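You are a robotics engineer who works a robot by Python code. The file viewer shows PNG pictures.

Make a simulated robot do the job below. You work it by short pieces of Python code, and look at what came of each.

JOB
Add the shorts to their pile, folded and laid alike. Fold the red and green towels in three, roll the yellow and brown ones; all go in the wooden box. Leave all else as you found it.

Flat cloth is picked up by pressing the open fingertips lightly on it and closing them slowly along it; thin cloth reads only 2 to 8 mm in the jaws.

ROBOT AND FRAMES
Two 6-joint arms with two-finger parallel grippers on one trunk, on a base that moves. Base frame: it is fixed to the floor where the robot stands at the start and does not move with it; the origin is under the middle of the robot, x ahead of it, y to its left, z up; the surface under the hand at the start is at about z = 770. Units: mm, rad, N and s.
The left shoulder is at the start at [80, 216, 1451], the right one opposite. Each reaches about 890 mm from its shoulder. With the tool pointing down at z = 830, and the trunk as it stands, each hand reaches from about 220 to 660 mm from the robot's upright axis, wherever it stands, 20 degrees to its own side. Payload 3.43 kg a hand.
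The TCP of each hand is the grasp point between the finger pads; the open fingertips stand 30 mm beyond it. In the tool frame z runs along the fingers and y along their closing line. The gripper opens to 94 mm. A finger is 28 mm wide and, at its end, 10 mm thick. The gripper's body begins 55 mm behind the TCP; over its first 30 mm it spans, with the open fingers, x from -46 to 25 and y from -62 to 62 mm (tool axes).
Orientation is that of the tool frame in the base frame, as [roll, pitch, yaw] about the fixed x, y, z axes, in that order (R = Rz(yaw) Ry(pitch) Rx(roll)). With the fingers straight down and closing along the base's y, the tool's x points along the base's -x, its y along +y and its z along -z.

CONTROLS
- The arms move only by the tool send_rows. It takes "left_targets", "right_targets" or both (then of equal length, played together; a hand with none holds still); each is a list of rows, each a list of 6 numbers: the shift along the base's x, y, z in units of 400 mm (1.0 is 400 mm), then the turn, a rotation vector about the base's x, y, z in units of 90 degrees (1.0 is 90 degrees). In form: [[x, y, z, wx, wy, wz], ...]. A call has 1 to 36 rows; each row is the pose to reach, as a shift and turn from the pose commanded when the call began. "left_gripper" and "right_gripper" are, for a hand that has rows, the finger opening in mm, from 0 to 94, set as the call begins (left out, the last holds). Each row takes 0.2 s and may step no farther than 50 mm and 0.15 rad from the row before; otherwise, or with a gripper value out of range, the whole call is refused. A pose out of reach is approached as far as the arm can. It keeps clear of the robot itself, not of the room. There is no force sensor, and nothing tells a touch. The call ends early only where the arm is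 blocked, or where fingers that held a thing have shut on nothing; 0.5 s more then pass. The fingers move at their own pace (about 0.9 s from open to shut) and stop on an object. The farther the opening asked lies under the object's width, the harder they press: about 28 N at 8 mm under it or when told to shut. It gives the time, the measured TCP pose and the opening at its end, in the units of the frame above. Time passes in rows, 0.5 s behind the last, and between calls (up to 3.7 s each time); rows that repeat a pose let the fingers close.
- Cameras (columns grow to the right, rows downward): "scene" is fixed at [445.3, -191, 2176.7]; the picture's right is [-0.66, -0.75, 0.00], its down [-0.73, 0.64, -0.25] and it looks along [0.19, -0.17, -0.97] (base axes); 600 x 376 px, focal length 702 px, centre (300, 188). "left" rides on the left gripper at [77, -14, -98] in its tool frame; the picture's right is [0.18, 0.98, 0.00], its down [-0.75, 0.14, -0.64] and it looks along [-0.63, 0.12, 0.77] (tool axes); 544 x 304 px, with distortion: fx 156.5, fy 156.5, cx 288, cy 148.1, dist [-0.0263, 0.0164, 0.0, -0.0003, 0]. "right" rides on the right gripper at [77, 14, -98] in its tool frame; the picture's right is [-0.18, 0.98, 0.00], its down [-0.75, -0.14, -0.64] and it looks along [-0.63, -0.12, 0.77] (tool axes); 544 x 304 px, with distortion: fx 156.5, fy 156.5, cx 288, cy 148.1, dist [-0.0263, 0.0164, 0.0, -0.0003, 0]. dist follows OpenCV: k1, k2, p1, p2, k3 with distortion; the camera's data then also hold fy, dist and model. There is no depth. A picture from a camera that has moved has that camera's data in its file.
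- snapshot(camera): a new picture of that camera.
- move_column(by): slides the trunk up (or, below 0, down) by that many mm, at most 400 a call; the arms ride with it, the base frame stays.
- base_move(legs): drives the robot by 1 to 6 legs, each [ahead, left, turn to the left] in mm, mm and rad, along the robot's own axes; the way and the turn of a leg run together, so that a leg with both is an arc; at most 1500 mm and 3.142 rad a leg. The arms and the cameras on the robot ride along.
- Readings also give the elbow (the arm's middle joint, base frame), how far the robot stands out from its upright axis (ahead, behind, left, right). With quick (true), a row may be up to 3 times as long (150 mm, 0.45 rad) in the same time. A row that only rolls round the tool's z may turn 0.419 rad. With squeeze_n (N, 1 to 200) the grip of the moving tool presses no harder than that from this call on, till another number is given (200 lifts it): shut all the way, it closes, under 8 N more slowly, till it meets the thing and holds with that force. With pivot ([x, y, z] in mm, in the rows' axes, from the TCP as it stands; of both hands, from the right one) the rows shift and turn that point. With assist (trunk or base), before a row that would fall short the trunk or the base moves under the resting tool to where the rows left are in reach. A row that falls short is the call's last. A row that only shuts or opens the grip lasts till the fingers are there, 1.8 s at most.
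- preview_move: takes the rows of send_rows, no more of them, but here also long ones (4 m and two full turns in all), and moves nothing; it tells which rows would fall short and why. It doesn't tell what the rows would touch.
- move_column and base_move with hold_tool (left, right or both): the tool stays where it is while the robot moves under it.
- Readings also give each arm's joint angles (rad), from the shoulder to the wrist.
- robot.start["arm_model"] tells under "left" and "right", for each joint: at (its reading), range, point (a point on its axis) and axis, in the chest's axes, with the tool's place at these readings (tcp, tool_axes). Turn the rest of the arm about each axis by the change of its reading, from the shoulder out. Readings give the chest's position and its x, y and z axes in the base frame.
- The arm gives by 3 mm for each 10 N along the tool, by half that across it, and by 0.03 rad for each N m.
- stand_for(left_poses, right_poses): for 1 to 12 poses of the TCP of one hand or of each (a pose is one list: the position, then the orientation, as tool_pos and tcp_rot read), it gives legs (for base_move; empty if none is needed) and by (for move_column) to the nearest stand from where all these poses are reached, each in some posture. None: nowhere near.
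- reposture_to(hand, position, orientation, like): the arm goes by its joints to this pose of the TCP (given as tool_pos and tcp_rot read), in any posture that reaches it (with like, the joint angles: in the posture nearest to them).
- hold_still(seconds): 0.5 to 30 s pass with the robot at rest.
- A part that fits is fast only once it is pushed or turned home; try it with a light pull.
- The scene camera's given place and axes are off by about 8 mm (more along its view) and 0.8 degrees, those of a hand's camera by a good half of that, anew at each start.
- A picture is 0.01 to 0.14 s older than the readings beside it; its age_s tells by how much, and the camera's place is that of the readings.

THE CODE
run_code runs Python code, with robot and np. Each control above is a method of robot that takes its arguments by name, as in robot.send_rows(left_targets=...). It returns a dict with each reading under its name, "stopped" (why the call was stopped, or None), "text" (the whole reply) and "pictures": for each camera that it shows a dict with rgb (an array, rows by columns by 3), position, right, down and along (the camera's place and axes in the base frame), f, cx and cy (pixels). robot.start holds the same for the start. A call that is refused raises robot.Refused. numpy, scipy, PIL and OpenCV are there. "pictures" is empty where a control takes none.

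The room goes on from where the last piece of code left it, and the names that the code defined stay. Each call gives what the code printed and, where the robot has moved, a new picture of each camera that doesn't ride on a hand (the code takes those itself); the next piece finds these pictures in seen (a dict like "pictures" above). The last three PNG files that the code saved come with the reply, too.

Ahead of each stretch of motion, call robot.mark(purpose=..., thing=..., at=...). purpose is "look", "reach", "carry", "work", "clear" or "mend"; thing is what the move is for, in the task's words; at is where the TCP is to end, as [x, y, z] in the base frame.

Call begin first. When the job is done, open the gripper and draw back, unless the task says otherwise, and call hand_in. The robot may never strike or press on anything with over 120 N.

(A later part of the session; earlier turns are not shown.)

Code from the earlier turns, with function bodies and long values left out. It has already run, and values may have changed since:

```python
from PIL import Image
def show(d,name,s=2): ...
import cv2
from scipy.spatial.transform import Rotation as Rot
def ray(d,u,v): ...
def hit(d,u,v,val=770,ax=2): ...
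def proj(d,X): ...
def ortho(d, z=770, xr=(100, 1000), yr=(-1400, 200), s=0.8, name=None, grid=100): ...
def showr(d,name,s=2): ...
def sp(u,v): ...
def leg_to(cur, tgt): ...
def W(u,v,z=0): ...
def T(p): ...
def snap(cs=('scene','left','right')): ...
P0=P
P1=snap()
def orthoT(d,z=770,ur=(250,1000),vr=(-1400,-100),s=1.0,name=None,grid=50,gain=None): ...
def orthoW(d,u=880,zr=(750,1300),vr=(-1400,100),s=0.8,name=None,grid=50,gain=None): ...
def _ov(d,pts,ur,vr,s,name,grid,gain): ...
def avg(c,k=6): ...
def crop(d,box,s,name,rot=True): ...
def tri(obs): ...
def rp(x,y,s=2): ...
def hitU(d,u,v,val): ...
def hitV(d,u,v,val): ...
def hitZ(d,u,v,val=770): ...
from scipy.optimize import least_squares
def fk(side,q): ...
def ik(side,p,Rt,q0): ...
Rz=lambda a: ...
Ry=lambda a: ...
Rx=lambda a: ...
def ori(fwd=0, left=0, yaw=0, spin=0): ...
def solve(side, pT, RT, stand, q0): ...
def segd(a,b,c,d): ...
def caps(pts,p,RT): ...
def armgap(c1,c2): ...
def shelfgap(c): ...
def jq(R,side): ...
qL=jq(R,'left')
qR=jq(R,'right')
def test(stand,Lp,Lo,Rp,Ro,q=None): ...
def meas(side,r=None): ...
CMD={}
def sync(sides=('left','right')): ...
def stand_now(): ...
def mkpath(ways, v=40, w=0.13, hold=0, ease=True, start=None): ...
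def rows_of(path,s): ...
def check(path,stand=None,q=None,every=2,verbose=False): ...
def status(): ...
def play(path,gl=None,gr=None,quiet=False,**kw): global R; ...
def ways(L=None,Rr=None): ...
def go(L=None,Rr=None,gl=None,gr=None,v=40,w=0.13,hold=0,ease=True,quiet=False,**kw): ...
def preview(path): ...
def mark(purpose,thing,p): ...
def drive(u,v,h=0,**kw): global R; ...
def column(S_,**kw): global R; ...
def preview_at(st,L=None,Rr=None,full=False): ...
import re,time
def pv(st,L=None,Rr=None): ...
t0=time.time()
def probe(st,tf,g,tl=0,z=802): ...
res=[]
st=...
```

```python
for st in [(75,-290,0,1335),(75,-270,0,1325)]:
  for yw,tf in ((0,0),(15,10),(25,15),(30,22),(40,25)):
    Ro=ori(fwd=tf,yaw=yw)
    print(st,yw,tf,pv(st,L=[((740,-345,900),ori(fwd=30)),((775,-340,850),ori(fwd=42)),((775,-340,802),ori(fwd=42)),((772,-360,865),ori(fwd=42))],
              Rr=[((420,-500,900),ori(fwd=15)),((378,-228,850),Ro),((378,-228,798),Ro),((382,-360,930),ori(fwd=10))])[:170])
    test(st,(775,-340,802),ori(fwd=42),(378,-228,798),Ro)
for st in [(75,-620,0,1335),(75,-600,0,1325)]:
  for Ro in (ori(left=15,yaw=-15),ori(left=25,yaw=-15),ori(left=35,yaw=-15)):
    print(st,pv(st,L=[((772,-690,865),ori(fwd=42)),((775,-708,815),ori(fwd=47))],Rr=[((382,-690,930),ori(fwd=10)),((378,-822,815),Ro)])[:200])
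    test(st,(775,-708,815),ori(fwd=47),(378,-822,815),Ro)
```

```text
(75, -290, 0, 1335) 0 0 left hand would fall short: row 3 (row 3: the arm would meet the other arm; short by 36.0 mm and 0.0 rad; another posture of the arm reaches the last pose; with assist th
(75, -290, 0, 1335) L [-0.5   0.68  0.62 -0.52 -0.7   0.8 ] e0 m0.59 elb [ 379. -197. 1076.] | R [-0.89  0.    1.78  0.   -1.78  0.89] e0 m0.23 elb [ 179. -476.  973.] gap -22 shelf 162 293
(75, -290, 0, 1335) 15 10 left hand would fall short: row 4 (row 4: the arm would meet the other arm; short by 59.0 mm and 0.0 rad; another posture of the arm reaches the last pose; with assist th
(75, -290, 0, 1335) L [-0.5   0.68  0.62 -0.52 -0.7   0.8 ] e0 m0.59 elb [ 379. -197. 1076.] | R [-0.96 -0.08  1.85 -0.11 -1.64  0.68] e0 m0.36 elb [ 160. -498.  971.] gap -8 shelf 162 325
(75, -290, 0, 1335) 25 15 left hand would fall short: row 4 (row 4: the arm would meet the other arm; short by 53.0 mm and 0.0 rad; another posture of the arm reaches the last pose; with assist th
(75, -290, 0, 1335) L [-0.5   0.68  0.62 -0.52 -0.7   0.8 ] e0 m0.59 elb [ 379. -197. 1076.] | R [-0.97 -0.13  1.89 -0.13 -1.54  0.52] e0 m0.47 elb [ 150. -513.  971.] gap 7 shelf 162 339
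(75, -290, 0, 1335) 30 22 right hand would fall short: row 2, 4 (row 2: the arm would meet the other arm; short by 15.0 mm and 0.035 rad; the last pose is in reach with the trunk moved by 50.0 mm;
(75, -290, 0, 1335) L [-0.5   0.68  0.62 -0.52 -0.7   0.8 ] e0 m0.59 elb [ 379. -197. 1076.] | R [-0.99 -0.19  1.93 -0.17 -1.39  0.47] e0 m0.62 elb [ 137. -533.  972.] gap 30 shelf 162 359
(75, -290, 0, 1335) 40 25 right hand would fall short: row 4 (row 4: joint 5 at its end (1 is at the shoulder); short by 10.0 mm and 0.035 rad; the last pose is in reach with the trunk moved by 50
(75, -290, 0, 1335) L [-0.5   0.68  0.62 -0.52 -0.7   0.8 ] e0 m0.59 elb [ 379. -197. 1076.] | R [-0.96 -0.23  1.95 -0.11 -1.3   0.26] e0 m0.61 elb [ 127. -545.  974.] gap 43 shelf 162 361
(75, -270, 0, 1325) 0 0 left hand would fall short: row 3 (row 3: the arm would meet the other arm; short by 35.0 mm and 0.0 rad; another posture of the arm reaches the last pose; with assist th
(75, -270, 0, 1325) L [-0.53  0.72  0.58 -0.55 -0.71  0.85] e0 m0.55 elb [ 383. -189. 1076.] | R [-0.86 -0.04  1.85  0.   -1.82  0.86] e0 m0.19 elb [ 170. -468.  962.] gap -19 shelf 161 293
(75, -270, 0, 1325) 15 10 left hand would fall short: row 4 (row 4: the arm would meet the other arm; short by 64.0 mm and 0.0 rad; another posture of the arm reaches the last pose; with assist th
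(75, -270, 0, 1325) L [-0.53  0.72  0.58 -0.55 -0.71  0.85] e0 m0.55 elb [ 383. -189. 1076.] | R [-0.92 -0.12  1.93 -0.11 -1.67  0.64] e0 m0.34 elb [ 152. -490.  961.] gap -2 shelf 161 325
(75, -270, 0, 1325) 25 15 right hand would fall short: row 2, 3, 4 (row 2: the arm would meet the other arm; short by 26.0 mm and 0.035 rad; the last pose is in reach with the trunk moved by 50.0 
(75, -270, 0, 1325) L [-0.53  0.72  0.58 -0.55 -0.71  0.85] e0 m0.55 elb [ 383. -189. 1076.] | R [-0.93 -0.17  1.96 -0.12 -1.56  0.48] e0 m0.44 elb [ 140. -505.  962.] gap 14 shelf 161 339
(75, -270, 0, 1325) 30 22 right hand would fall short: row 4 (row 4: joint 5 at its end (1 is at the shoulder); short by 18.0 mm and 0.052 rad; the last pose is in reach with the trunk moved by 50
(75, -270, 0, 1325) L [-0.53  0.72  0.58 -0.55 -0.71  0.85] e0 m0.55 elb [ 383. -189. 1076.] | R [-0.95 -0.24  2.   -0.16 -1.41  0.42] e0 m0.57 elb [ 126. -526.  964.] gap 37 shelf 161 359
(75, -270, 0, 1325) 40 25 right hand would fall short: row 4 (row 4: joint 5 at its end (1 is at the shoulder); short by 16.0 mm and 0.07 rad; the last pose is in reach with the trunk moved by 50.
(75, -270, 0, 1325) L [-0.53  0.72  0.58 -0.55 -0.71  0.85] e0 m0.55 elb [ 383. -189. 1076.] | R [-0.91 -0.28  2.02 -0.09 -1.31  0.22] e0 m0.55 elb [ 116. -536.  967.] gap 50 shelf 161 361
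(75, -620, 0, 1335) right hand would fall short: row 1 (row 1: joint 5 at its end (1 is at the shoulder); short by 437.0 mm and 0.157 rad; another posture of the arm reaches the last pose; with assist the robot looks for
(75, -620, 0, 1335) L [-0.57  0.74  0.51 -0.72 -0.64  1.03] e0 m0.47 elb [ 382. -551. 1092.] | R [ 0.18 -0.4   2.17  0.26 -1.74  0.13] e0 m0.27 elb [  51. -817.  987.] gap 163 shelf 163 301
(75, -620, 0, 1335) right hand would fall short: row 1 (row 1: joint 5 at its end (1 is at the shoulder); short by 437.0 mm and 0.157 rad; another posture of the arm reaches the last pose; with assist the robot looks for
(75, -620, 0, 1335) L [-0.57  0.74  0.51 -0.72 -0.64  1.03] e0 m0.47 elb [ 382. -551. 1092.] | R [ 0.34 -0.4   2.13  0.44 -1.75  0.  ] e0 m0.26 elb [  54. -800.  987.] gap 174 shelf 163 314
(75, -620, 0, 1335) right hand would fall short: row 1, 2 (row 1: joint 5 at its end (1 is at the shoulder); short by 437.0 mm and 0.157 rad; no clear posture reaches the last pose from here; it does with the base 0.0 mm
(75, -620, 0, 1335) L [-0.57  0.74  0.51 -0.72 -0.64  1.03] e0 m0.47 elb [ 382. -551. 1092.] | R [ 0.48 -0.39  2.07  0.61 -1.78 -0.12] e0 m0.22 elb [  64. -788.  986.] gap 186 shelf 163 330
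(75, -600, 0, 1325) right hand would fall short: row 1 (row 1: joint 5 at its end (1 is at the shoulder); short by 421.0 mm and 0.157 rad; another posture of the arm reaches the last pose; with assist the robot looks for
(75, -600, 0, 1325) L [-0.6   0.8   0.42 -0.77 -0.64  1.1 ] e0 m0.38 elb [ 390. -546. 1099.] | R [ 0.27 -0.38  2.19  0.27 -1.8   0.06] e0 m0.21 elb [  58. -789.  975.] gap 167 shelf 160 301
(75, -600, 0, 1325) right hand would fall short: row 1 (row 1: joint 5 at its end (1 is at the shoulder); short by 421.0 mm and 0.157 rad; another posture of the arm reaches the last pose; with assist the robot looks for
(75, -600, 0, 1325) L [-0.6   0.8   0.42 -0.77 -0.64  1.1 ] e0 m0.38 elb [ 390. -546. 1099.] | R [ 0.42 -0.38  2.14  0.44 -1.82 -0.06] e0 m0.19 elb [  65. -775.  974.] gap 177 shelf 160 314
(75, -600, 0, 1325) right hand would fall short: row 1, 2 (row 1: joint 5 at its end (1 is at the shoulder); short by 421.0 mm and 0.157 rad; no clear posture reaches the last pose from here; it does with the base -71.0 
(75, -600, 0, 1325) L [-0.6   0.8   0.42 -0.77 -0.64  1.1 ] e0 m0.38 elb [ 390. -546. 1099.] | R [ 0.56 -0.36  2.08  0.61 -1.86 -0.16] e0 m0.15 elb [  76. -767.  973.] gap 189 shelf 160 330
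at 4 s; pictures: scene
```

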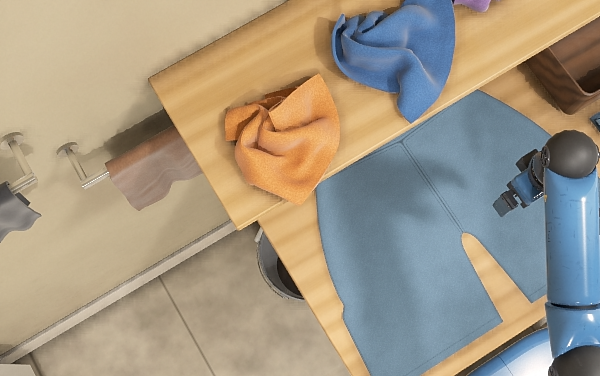

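```python
for st in [(60,-130,-30,1350),(70,-150,-25,1360),(60,-100,-30,1340)]:
    Lw=[((740,-345,900),ori(fwd=30)),((775,-340,850),ori(fwd=42)),((775,-340,802),ori(fwd=42)),((772,-360,865),ori(fwd=42))]
    Rw=[((420,-400,900),ori(fwd=15)),((378,-228,850),ori()),((378,-228,798),ori()),((382,-360,920),ori(left=10))]
    print(st,pv(st,L=Lw,Rr=Rw)[:170])
    for i in (2,3): test(st,*Lw[i],*Rw[i])
    s2=(st[0],st[1]-330,st[2],st[3])
    Lw=[((772,-690,865),ori(fwd=42)),((775,-708,815),ori(fwd=45))];Rw=[((382,-690,920),ori(left=10)),((378,-822,815),ori(left=45))]
    print(s2,pv(s2,L=Lw,Rr=Rw)[:170]); test(s2,*Lw[1],*Rw[1])
```

```text
(60, -130, -30, 1350) right hand would fall short: row 4 (row 4: joint 5 at its end (1 is at the shoulder); short by 40.0 mm and 0.035 rad; no clear posture reaches the last pose from here; it
(60, -130, -30, 1350) L [-0.2   0.62  0.67 -0.66 -0.81  1.07] e0 m0.63 elb [ 418. -144. 1078.] | R [-0.87  0.06  1.66  0.   -1.72  0.35] e0 m0.28 elb [  78. -336.  991.] gap 17 shelf 157 293
(60, -130, -30, 1350) L [-0.23  0.59  0.93 -0.57 -1.02  0.94] e0 m0.89 elb [ 406. -143. 1070.] | R [-0.42  0.04  2.03  0.2  -2.01 -0.01] e19 m0.00 elb [  74. -362.  990.] gap 83 shelf 108 267
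(60, -460, -30, 1350) right hand would fall short: row 1, 2 (row 1: joint 5 at its end (1 is at the shoulder); short by 469.0 mm and 0.524 rad; another posture of the arm reaches the last pose
(60, -460, -30, 1350) L [-0.26  0.76  0.43 -0.82 -0.76  1.28] e0 m0.39 elb [ 432. -509. 1113.] | R [ 0.14  0.29  1.23  0.65 -1.98 -0.54] e0 m0.02 elb [ 130. -772. 1013.] gap 212 shelf 145 316
(70, -150, -25, 1360) right hand would fall short: row 3, 4 (row 3: the arm would meet the other arm; short by 51.0 mm and 0.0 rad; the last pose is in reach with the trunk moved by 50.0 mm; w
(70, -150, -25, 1360) L [-0.28  0.65  0.59 -0.69 -0.77  1.11] e0 m0.55 elb [ 421. -151. 1094.] | R [-0.87  0.01  1.69  0.   -1.7   0.43] e0 m0.31 elb [  88. -362.  998.] gap 24 shelf 153 293
(70, -150, -25, 1360) L [-0.31  0.6   0.89 -0.58 -0.99  0.95] e0 m0.86 elb [ 405. -147. 1081.] | R [-0.39 -0.04  2.1   0.2  -2.01  0.04] e14 m0.00 elb [  74. -380.  997.] gap 83 shelf 108 263
(70, -480, -25, 1360) right hand would fall short: row 1, 2 (row 1: joint 5 at its end (1 is at the shoulder); short by 442.0 mm and 0.436 rad; another posture of the arm reaches the last pose
(70, -480, -25, 1360) L [-0.34  0.84  0.22 -0.93 -0.67  1.41] e1 m0.18 elb [ 444. -525. 1147.] | R [ 0.23  0.18  1.35  0.65 -1.99 -0.54] e0 m0.02 elb [ 130. -771. 1010.] gap 213 shelf 131 316
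(60, -100, -30, 1340) right hand would fall short: row 4 (row 4: joint 5 at its end (1 is at the shoulder); short by 57.0 mm and 0.07 rad; no clear posture reaches the last pose from here; it 
(60, -100, -30, 1340) L [-0.24  0.74  0.49 -0.71 -0.79  1.17] e0 m0.45 elb [ 432. -141. 1097.] | R [-0.79  0.04  1.72  0.   -1.76  0.27] e0 m0.25 elb [  71. -313.  980.] gap 35 shelf 149 293
(60, -100, -30, 1340) L [-0.27  0.68  0.81 -0.6  -1.01  1.  ] e0 m0.77 elb [ 416. -136. 1081.] | R [-0.33  0.04  2.05  0.2  -2.01 -0.09] e27 m0.00 elb [  74. -337.  980.] gap 92 shelf 108 273
(60, -430, -30, 1340) left hand would fall short: row 2 (row 2: the arm is stretched; short by 11.0 mm and 0.017 rad; the last pose is in reach with the trunk moved by -150.0 mm; with assist t
(60, -430, -30, 1340) L [-0.3   0.89  0.22 -0.89 -0.7   1.4 ] e7 m0.18 elb [ 444. -505. 1139.] | R [ 0.19  0.34  1.18  0.63 -2.01 -0.58] e2 m0.00 elb [ 140. -760. 1012.] gap 216 shelf 134 317
at 4 s; pictures: scene
```

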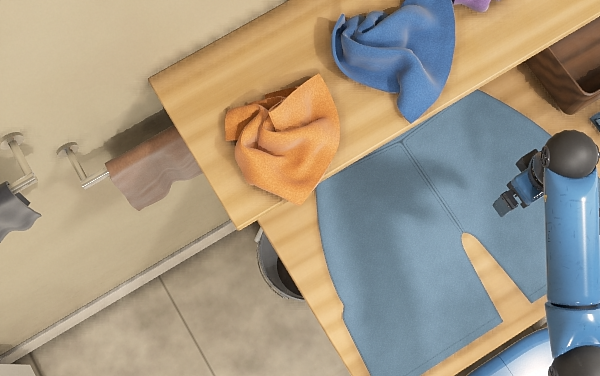

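```python
res=[]
for st in [(u,v,h,S_) for u in (80,110) for v in (-60,-100,-140) for h in (-30,-38,-45) for S_ in (1330,1360)]:
    s2=(st[0],st[1]-330,st[2],st[3])
    K=[(st,(778,-340,802),ori(fwd=42),(378,-228,799),ori(fwd=12)),(st,(775,-360,865),ori(fwd=42),(382,-360,915),ori(fwd=22,left=-10)),(s2,(778,-708,815),ori(fwd=45),(378,-822,815),ori(fwd=15,left=30))]
    g=1e9;m=9;ok=True;q0=9;el=9
    for s_,Lp,Lo,Rp,Ro in K:
        a=solve('left',Lp,Lo,s_,qL);b=solve('right',Rp,Ro,s_,qR)
        if a[1]>0.5 or b[1]>0.5: ok=False;break
        g=min(g,armgap(caps(a[3],Lp,Lo),caps(b[3],Rp,Ro)));m=min(m,a[2],b[2]);q0=min(q0,b[0][0]);el=min(el,a[0][2])
    if ok and q0>-0.96: res.append((round(g),st,round(m,2),round(q0,2),round(el,2)))
res.sort(key=lambda x:-x[0])
for x in res[:12]: print(x)
```

```text
(80, (110, -60, -38, 1360), np.float64(0.22), np.float64(-0.83), np.float64(0.48))
(69, (110, -100, -30, 1360), np.float64(0.2), np.float64(-0.88), np.float64(0.47))
(68, (110, -60, -38, 1330), np.float64(0.14), np.float64(-0.83), np.float64(0.74))
(68, (110, -60, -45, 1360), np.float64(0.26), np.float64(-0.91), np.float64(0.79))
(63, (110, -60, -45, 1330), np.float64(0.18), np.float64(-0.91), np.float64(0.96))
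(61, (80, -60, -38, 1330), np.float64(0.18), np.float64(-0.82), np.float64(0.52))
(61, (80, -60, -45, 1360), np.float64(0.31), np.float64(-0.9), np.float64(0.61))
(56, (110, -100, -30, 1330), np.float64(0.12), np.float64(-0.88), np.float64(0.73))
(51, (80, -60, -45, 1330), np.float64(0.22), np.float64(-0.9), np.float64(0.82))
(50, (80, -100, -30, 1330), np.float64(0.16), np.float64(-0.85), np.float64(0.49))
(50, (80, -100, -38, 1360), np.float64(0.28), np.float64(-0.94), np.float64(0.64))
(39, (80, -100, -38, 1330), np.float64(0.2), np.float64(-0.94), np.float64(0.84))
at 4 s; pictures: none, as the robot has not moved
```

```python
print('cabinet foot',hitZ(P0['left'],*rp(250,605),0).round(),hitZ(P0['left'],*rp(420,365),0).round(),'counter',hitZ(P0['left'],*rp(0,365),900).round(),hitZ(P0['left'],*rp(270,215),900).round())
mark('reach','shorts',(778,-340,850))
drive(95,-65,-38); column(1350)
st=stand_now()
path=mkpath(ways([((775,-338,850),ori(fwd=42))],[((378,-226,848),ori(fwd=12))]))
check(path); preview(path)
```

```text
cabinet foot [165. 626.   0.] [926. 579.   0.] counter [441. 395. 900.] [649. 379. 900.]
left at [ 489.1 -422.2  999.7] off [0. 0. 0.] rot off 0.000 open 94.1 q [-0.52  0.49  1.38  0.   -1.87  0.51]
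right at [  62.7 -717.6  998.5] off [0. 0. 0.] rot off 0.000 open 94.1 q [ 0.82  0.27  1.72  0.   -1.98 -0.82]
t 7.6 stand [  97.6  -63.8  -38.3 1450.4] stopped None
left at [ 489.6 -420.6  899.9] off [0. 0. 0.] rot off 0.000 open 94.1 q [-0.52  0.49  1.38  0.   -1.87  0.51]
right at [  63.3 -716.2  899.4] off [0. 0. 0.] rot off 0.000 open 94.1 q [ 0.82  0.27  1.72  0.   -1.98 -0.82]
t 9.4 stand [  98.4  -61.6  -38.3 1350.4] stopped None
rows 17 {'e': 0.0, 'm': 0.0, 'gap': 58.76, 'shelf': 104.23, 'dq': 0.15, 'low': 846.31} end q [-0.19  0.51  1.02 -0.61 -1.09  1.02] [-0.84 -0.1   1.99 -0.04 -1.68  0.17]
every row is in reach
at 9 s; pictures: scene
```

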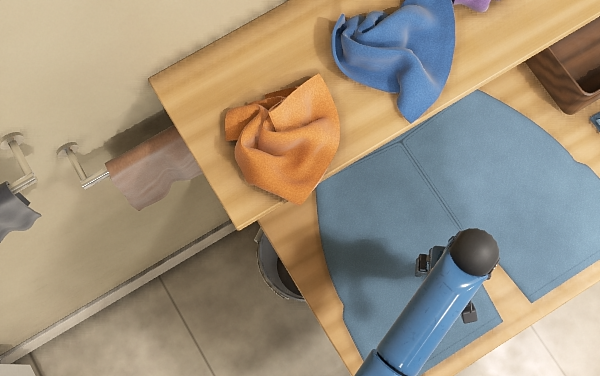

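```python
mark('reach','shorts',(775,-338,850))
play(path,gl=62,gr=62)
P=snap(('left','right'))
def tips(d,side,name=None,s=2,extra=(),rot=True):
    # draws the fingertips dropped to the table
    a=np.asarray(d['rgb']).astype('uint8'); im=np.array(Image.fromarray(a).resize((a.shape[1]*s,a.shape[0]*s),Image.LANCZOS))
    for X,c in extra:
        u,v=proj(d,W(*X)); cv2.circle(im,(int((u+.5)*s),int((v+.5)*s)),3,c,-1)
    im=np.ascontiguousarray(im[::-1,::-1]) if rot else im
    if name: Image.fromarray(im).save(name)
    return im
a=orthoT(P['left'],z=778,ur=(680,900),vr=(-450,-230),s=2.8,grid=20)
b=orthoT(P['right'],z=775,ur=(280,500),vr=(-340,-120),s=2.8,grid=20)
Image.fromarray(np.hstack([a,b])).save('a.png');showr(P['left'],'b.png');showr(P['right'],'c.png')
```

```text
left at [ 775.  -337.7  849.8] off [-0.   0.3 -0.2] rot off 0.005 open 62.1 q [-0.19  0.5   1.03 -0.61 -1.09  1.02]
right at [ 378.1 -225.2  847.4] off [ 0.1  0.8 -0.6] rot off 0.004 open 62.1 q [-0.85 -0.1   1.99 -0.04 -1.68  0.17]
t 13.4 stand [  98.5  -61.7  -38.3 1350.4] stopped None
at 13 s; pictures: scene, a.png, b.png, c.png
```

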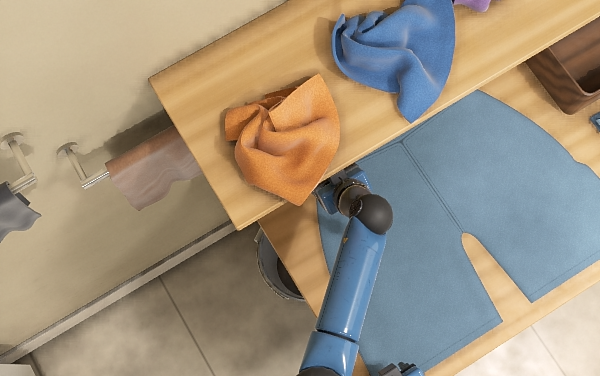

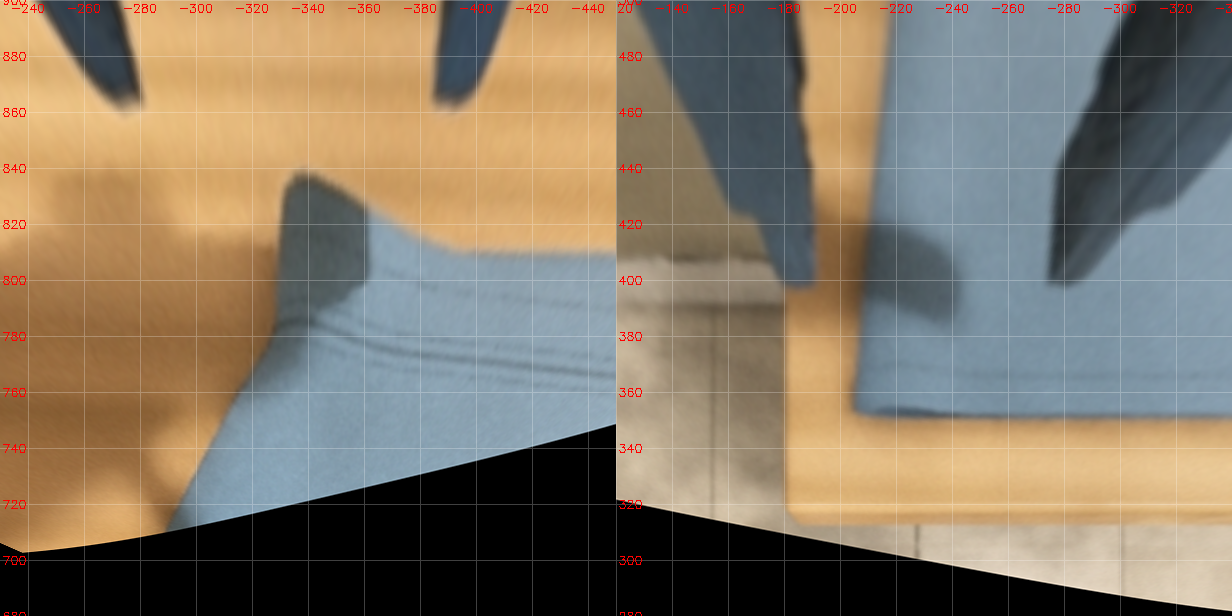

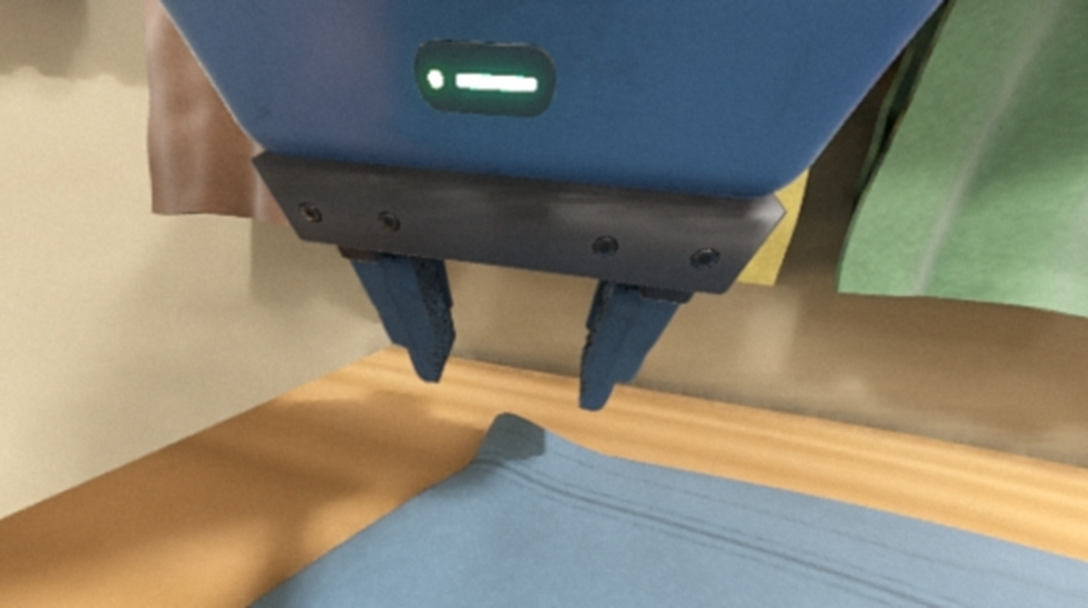

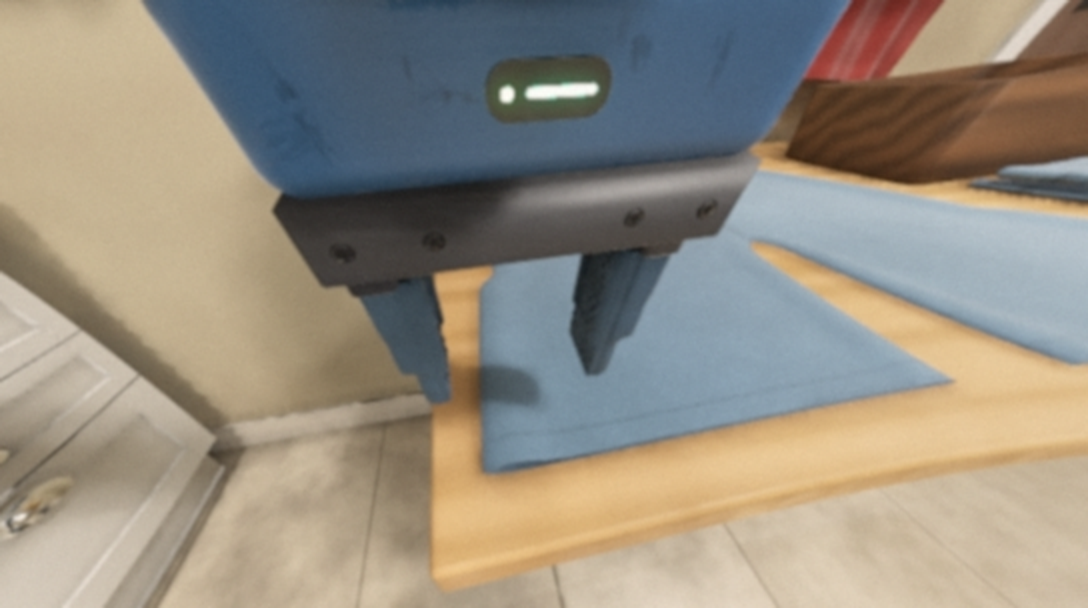

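```python
mark('reach','shorts',(775,-346,802))
go([((775,-346,825),ori(fwd=42)),((775,-346,802),ori(fwd=42))],[((378,-233,825),ori(fwd=12)),((378,-233,802),ori(fwd=12))],v=15)
P=snap(('left','right'))
def two(P,name='a.png',s=2,box=None):
    ims=[np.array(crop(P[k],box or (0,0,544,304),s,None)) for k in ('left','right') if k in P]
    Image.fromarray(np.vstack(ims)).save(name)
two(P)
```

```text
left at [ 775.  -345.8  803.9] off [0.  0.2 1.9] rot off 0.007 open 61.8 q [-0.2   0.58  0.74 -0.7  -0.92  1.18]
right at [ 378.2 -232.5  803.7] off [0.2 0.5 1.7] rot off 0.008 open 62.1 q [-0.83 -0.12  1.86 -0.04 -1.53  0.16]
t 14.9 stand [  97.4  -60.9  -38.3 1350.6] stopped None
at 15 s; pictures: scene, a.png
```

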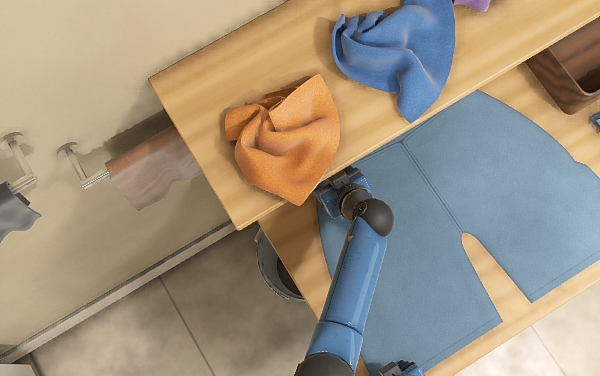

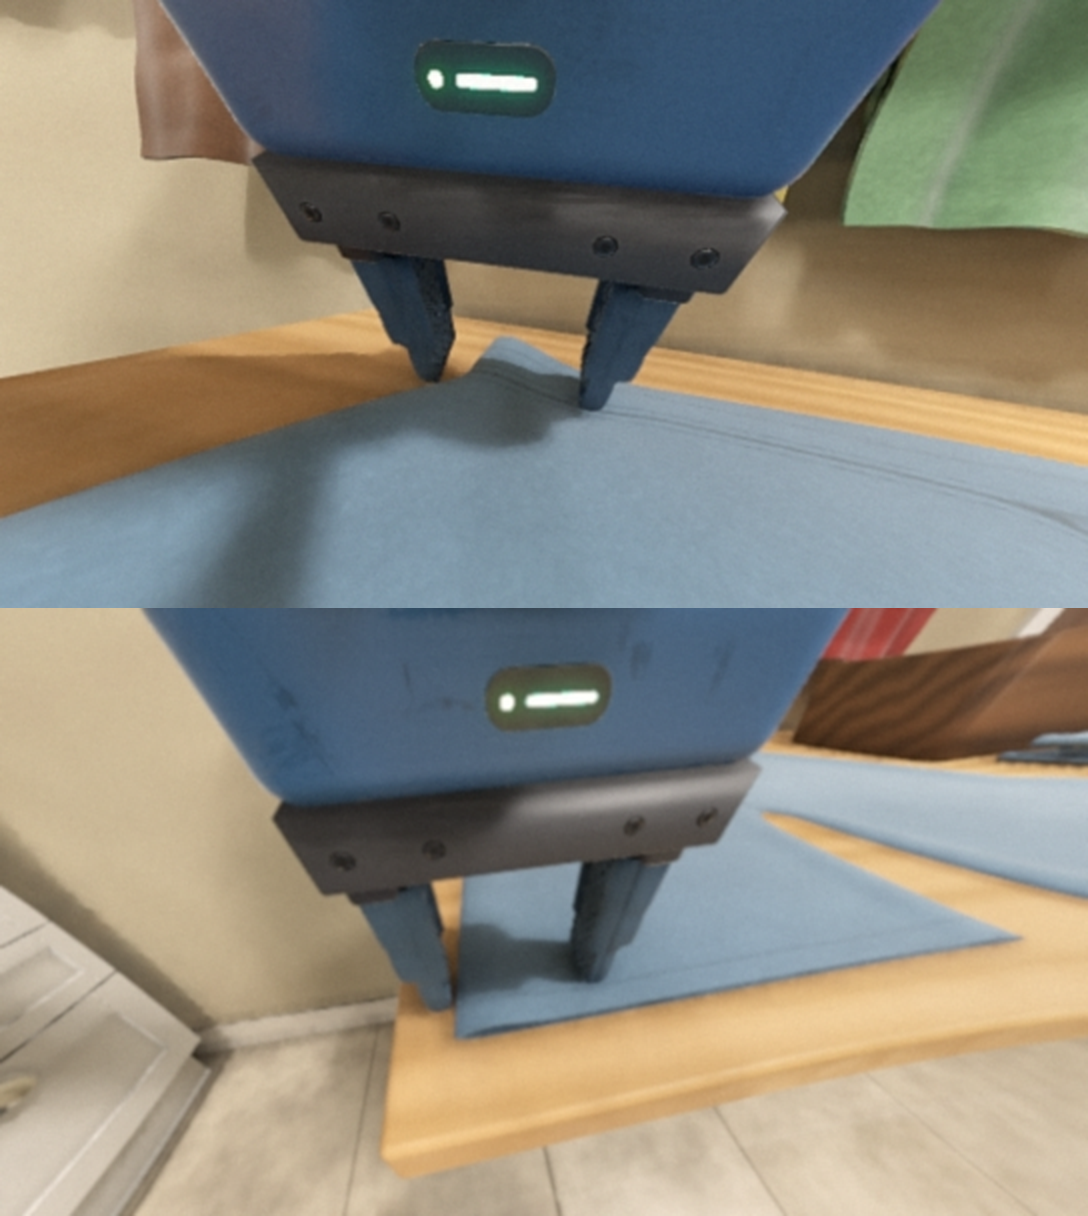

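```python
mark('reach','shorts',(775,-346,801))
go([((775,-346,800.5),ori(fwd=42))],[((378,-233,800.5),ori(fwd=12))],gl=0,gr=0,hold=8,squeeze_n=7)
P=snap(('left','right'));two(P)
```

```text
left at [ 774.5 -348.   803.9] off [-0.5 -2.   3.4] rot off 0.006 open 12.6 q [-0.2   0.59  0.73 -0.7  -0.92  1.19]
right at [ 378.4 -233.3  803.9] off [ 0.4 -0.3  3.4] rot off 0.009 open 14.1 q [-0.82 -0.12  1.87 -0.04 -1.53  0.15]
t 19.2 stand [  97.   -61.3  -38.3 1350.4] stopped None
at 20 s; pictures: scene, a.png
```

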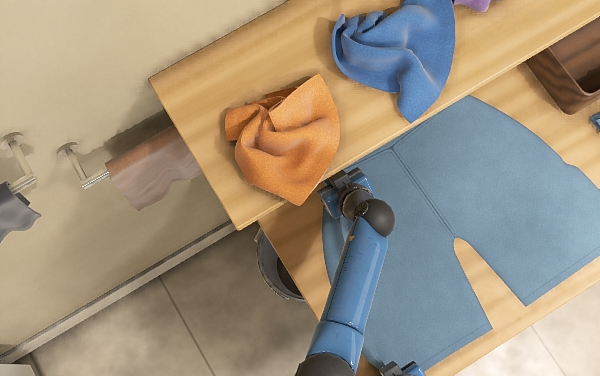

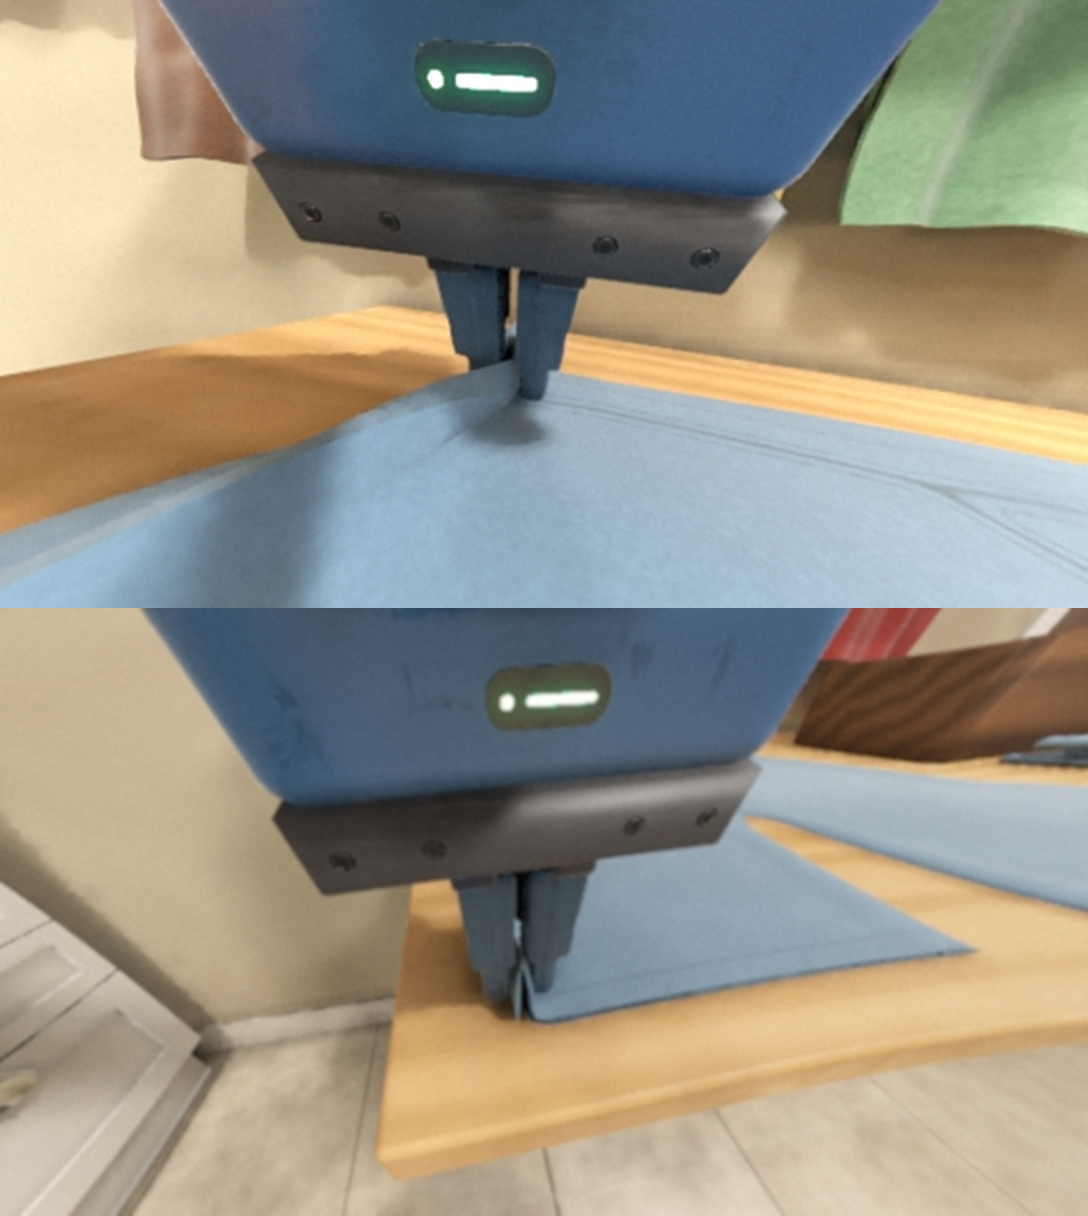

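```python
# (u,v) as the raw scene camera gave them at z=770  ->  as the hand cameras gave them
pairs=[((531,-542),(534,-523)),((760,-542),(765,-524)),((515,-240),(520,-221)),((343,-507),(350,-489)),((592,-911),(596,-888)),((600,-197),(604,-182)),((420,-197),(425,-182))]
S0=P1['scene']
def corr(d,x):
    d=dict(d); Rc=Rot.from_rotvec(x[:3]).as_matrix()
    for k in('right','down','along'): d[k]=Rc@np.array(d[k])
    d['position']=np.array(d['position'])+x[3:]; return d
def f(x):
    d=corr(S0,x); r=[]
    for a,b in pairs:
        u,v=proj(S0,W(*a,770)); r+=list((hitZ(d,float(u),float(v),773)[:2]-b)/2)
    return np.r_[r,x[:3]/0.012,x[3:]/10]
SC=least_squares(f,np.zeros(6)); print(SC.x.round(4),(SC.fun[:14]*2).round(1)); SC=SC.x
def scn(k=1):
    return corr(avg('scene',k),SC)
s=scn(); orthoT(s,z=773,ur=(280,830),vr=(-1000,-150),s=1.5,name='a.png')
r=robot.snapshot(camera='left'); print(r['text'][:600])
```

```text
[ 0.0084 -0.0048  0.0006  0.7059  3.0567 -2.1033] [ 1.8 -0.4 -1.5  0.5 -0.2 -2.6 -1.   0.3  0.3 -0.3  0.5  1.2  0.2  1.2]
taken
at 20 s; pictures: a.png
```

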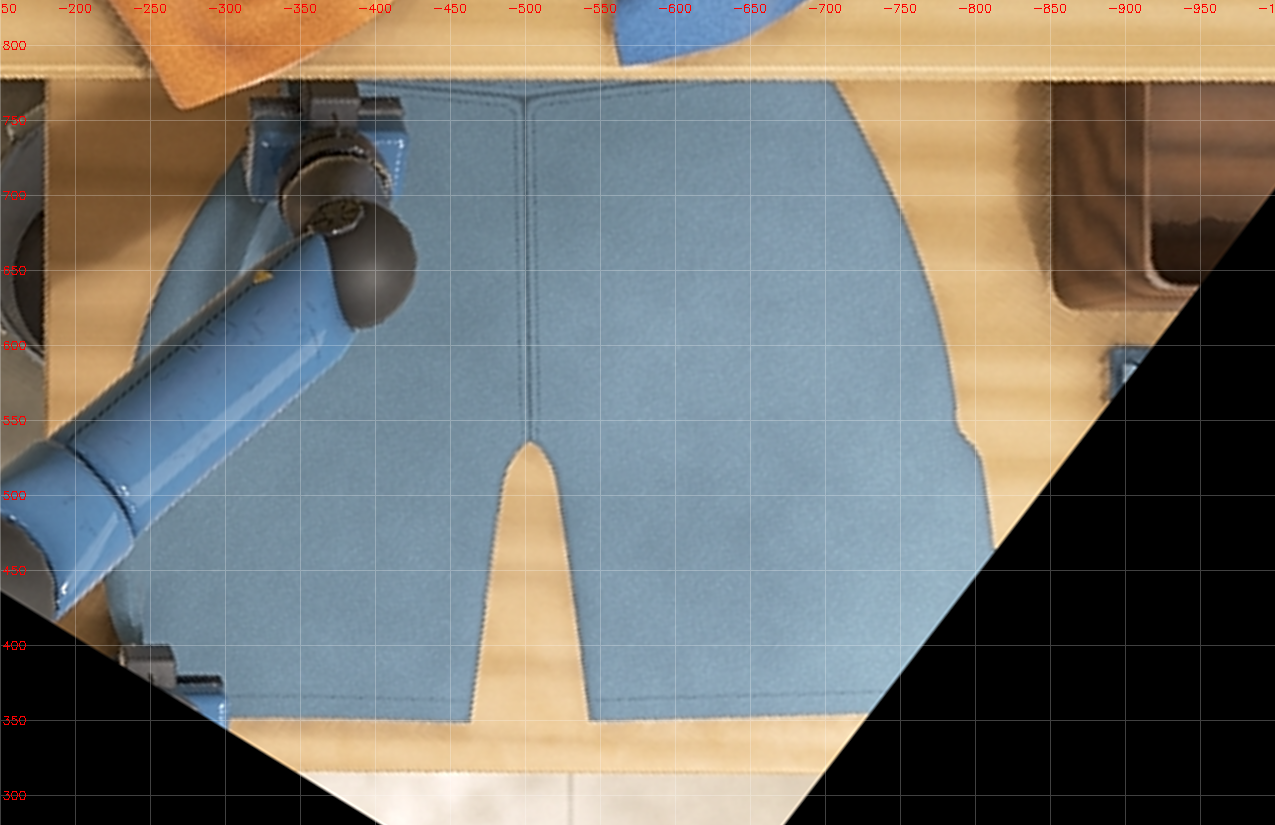

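```python
def tipat(p,Ro,d=30): return np.array(p,float)-Ro[:,2]*d
oL=ori(fwd=42);oR=ori(fwd=22)
path=mkpath(ways([((775,-347,812),oL),((773,-354,840),oL),((770,-368,862),oL)],[((378,-236,815),ori(fwd=12)),((379,-285,880),ori(fwd=17)),((380,-365,925),oR)]),v=22)
path={s:[(CMD[s][0]+[0,0,2],CMD[s][1])]*2+path[s] for s in path}
check(path);preview(path)
mark('work','shorts',(380,-365,925))
play(path,gl=0,gr=0,squeeze_n=30)
P=snap(('left','right'));two(P)
```

```text
rows 13 {'e': 0.0, 'm': 0.28, 'gap': 69.04, 'shelf': 111.38, 'dq': 0.06, 'low': 798.81} end q [-0.23  0.58  0.94 -0.63 -1.1   1.07] [-0.37 -0.11  2.21  0.11 -1.73 -0.26]
every row is in reach
left at [ 769.8 -368.2  861.1] off [-0.2 -0.2 -0.9] rot off 0.002 open 7.2 q [-0.23  0.57  0.95 -0.63 -1.1   1.07]
right at [ 380.1 -365.4  924.5] off [ 0.1 -0.4 -0.5] rot off 0.004 open 6.1 q [-0.37 -0.11  2.22  0.11 -1.74 -0.26]
t 22.7 stand [  98.9  -61.8  -38.3 1350.4] stopped None
at 23 s; pictures: scene, a.png
```

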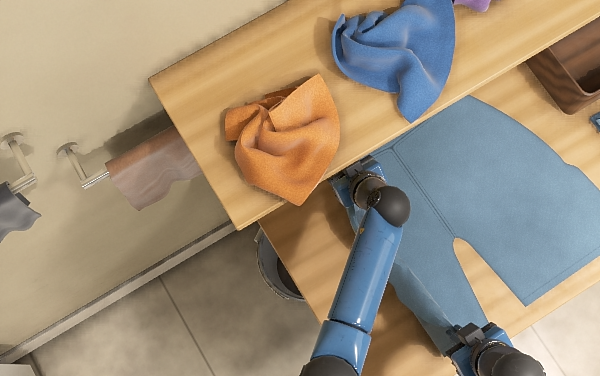

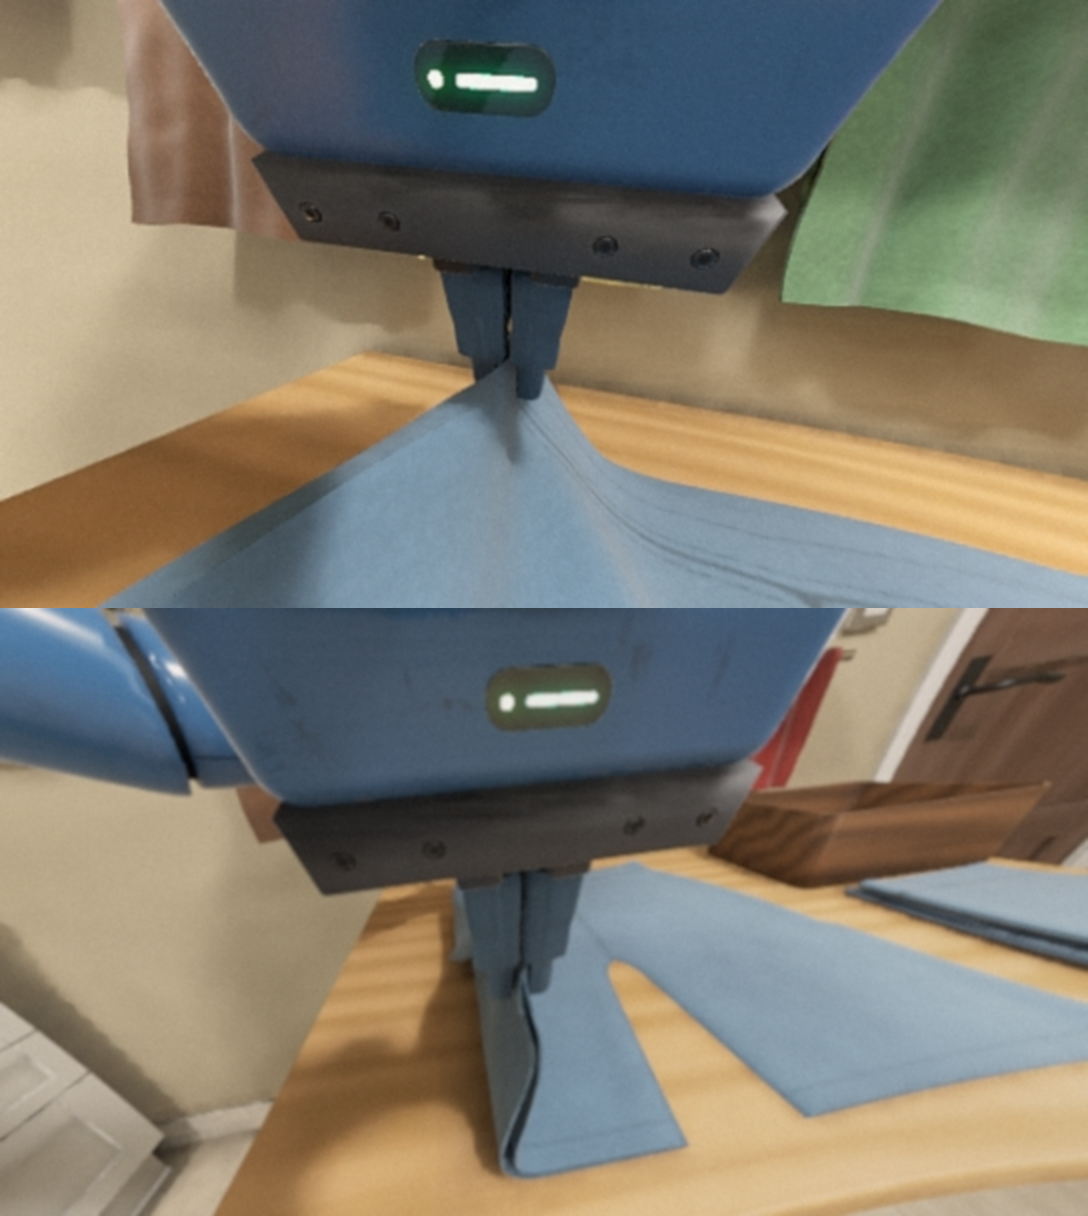

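```python
st=stand_now()
mark('work','shorts',(380,-632,925))
drive(st[0],st[1]-267,st[2])
P=snap(('left','right'));two(P)
```

```text
left at [ 763.8 -640.6  861. ] off [0. 0. 0.] rot off 0.000 open 7.2 q [-0.23  0.57  0.95 -0.63 -1.1   1.07]
right at [ 373.8 -636.4  924.1] off [0. 0. 0.] rot off 0.000 open 6.1 q [-0.37 -0.12  2.22  0.12 -1.73 -0.26]
t 25.5 stand [  93.7 -332.6  -38.5 1350.3] stopped None
at 25 s; pictures: scene, a.png
```

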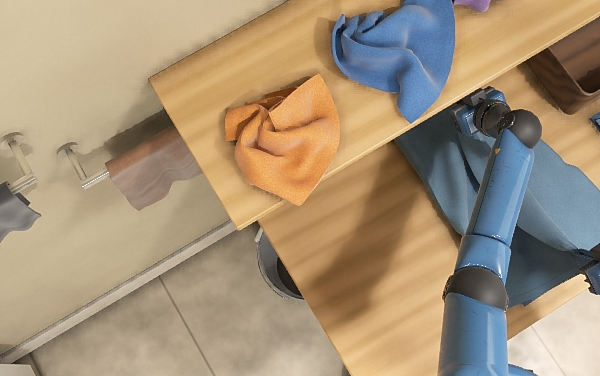

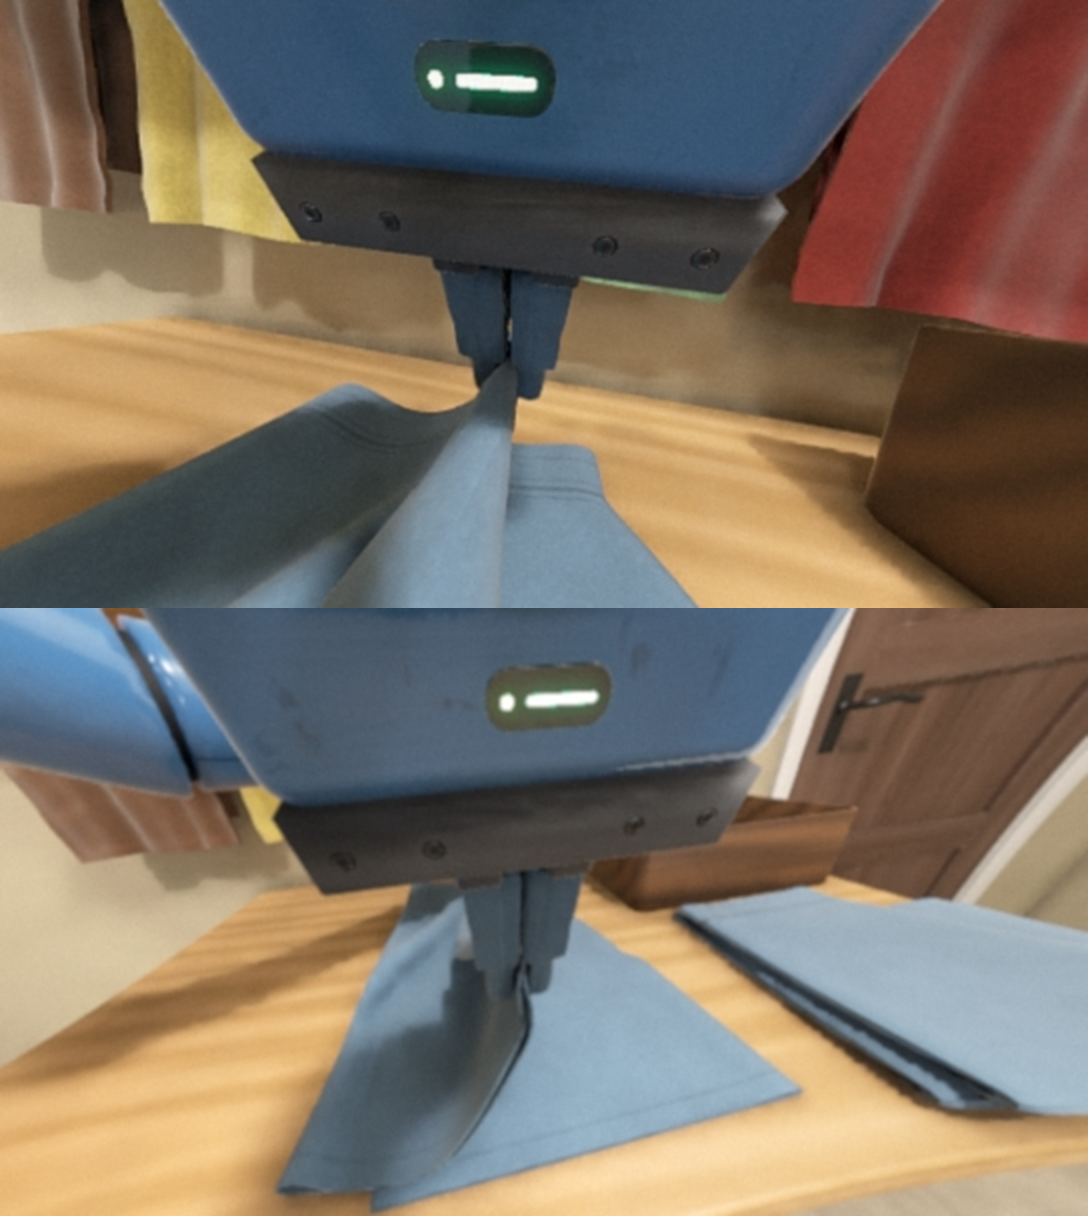

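```python
s=scn(); a=orthoT(s,z=775,ur=(280,830),vr=(-950,-400),s=1.3)
b=orthoT(P['right'],z=775,ur=(280,830),vr=(-950,-400),s=1.3)
Image.fromarray(np.hstack([a,b])).save('a.png')
print('lower hem outer',hitZ(P['right'],*rp(801,1091-608),773).round(),'lower inner',hitZ(P['right'],*rp(373,1211-608),773).round(),'upper inner',hitZ(P['right'],*rp(277,1190-608),776).round())
print('lower waist corner',hitZ(P['left'],*rp(594,447),778).round(),hitZ(P['left'],*rp(605,497),776).round())
```

```text
lower hem outer [ 360. -820.  773.] lower inner [ 352. -546.  773.] upper inner [ 372. -490.  776.]
lower waist corner [ 825. -696.  778.] [ 784. -697.  776.]
at 25 s; pictures: a.png
```

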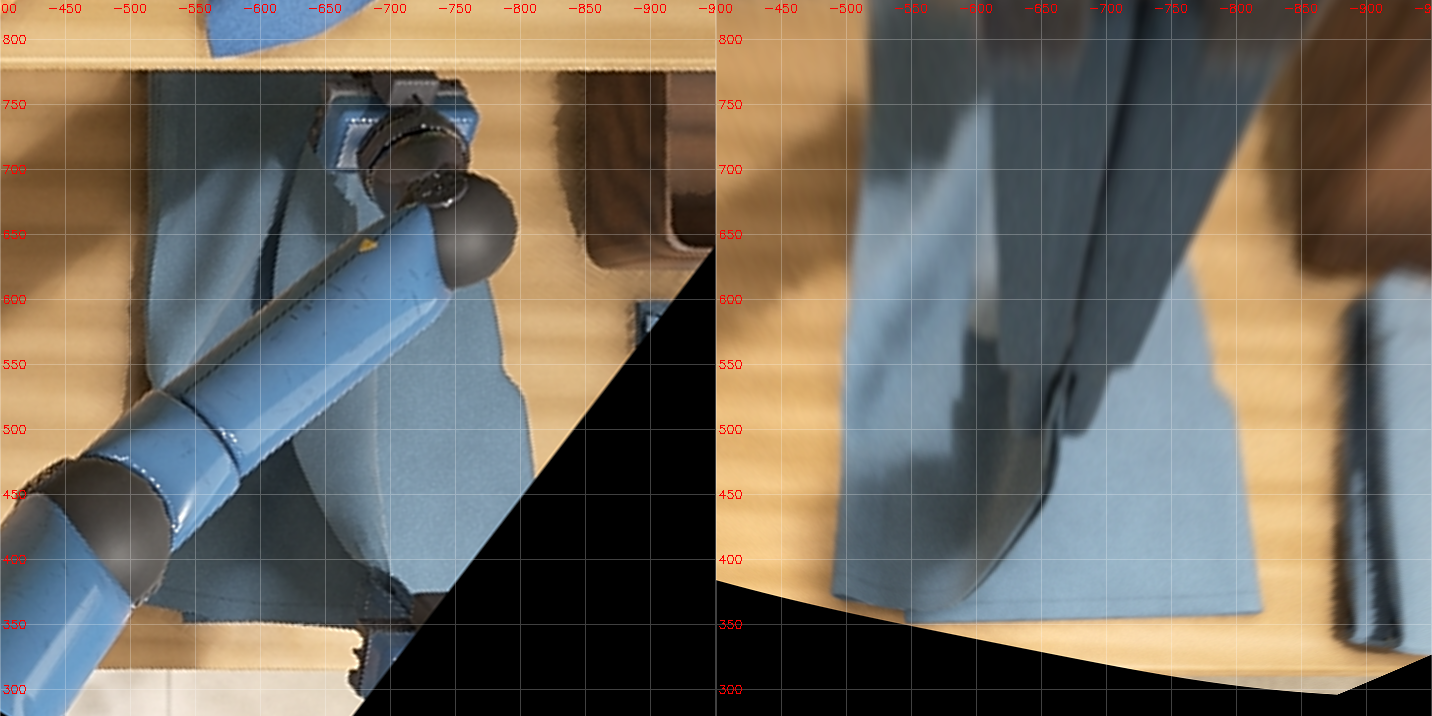

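```python
oL=ori(fwd=42);oR=ori(fwd=15,left=10)
pR=tipat((392,-768,786),oR); pL=np.array([779,-655,815.])
path=mkpath(ways([((770,-647,850),oL),(pL,oL)],[((381,-722,880),ori(fwd=19,left=5)),(pR,oR)]),v=20)
check(path);preview(path)
mark('work','shorts',pR)
play(path)
P=snap(('left','right'));two(P)
```

```text
rows 11 {'e': 0.0, 'm': 0.27, 'gap': 126.72, 'shelf': 114.45, 'dq': 0.1, 'low': 811.31} end q [-0.23  0.8   0.36 -0.79 -0.83  1.35] [ 0.02  0.13  1.6   0.3  -1.63 -0.64]
every row is in reach
left at [ 778.6 -654.1  816. ] off [-0.4  0.9  1. ] rot off 0.004 open 7.2 q [-0.23  0.78  0.4  -0.78 -0.84  1.33]
right at [ 384.7 -772.4  815. ] off [0.4 0.6 0.5] rot off 0.007 open 6.1 q [ 0.02  0.13  1.61  0.3  -1.63 -0.64]
t 28.0 stand [  93.3 -331.2  -38.5 1350.4] stopped None
at 29 s; pictures: scene, a.png
```

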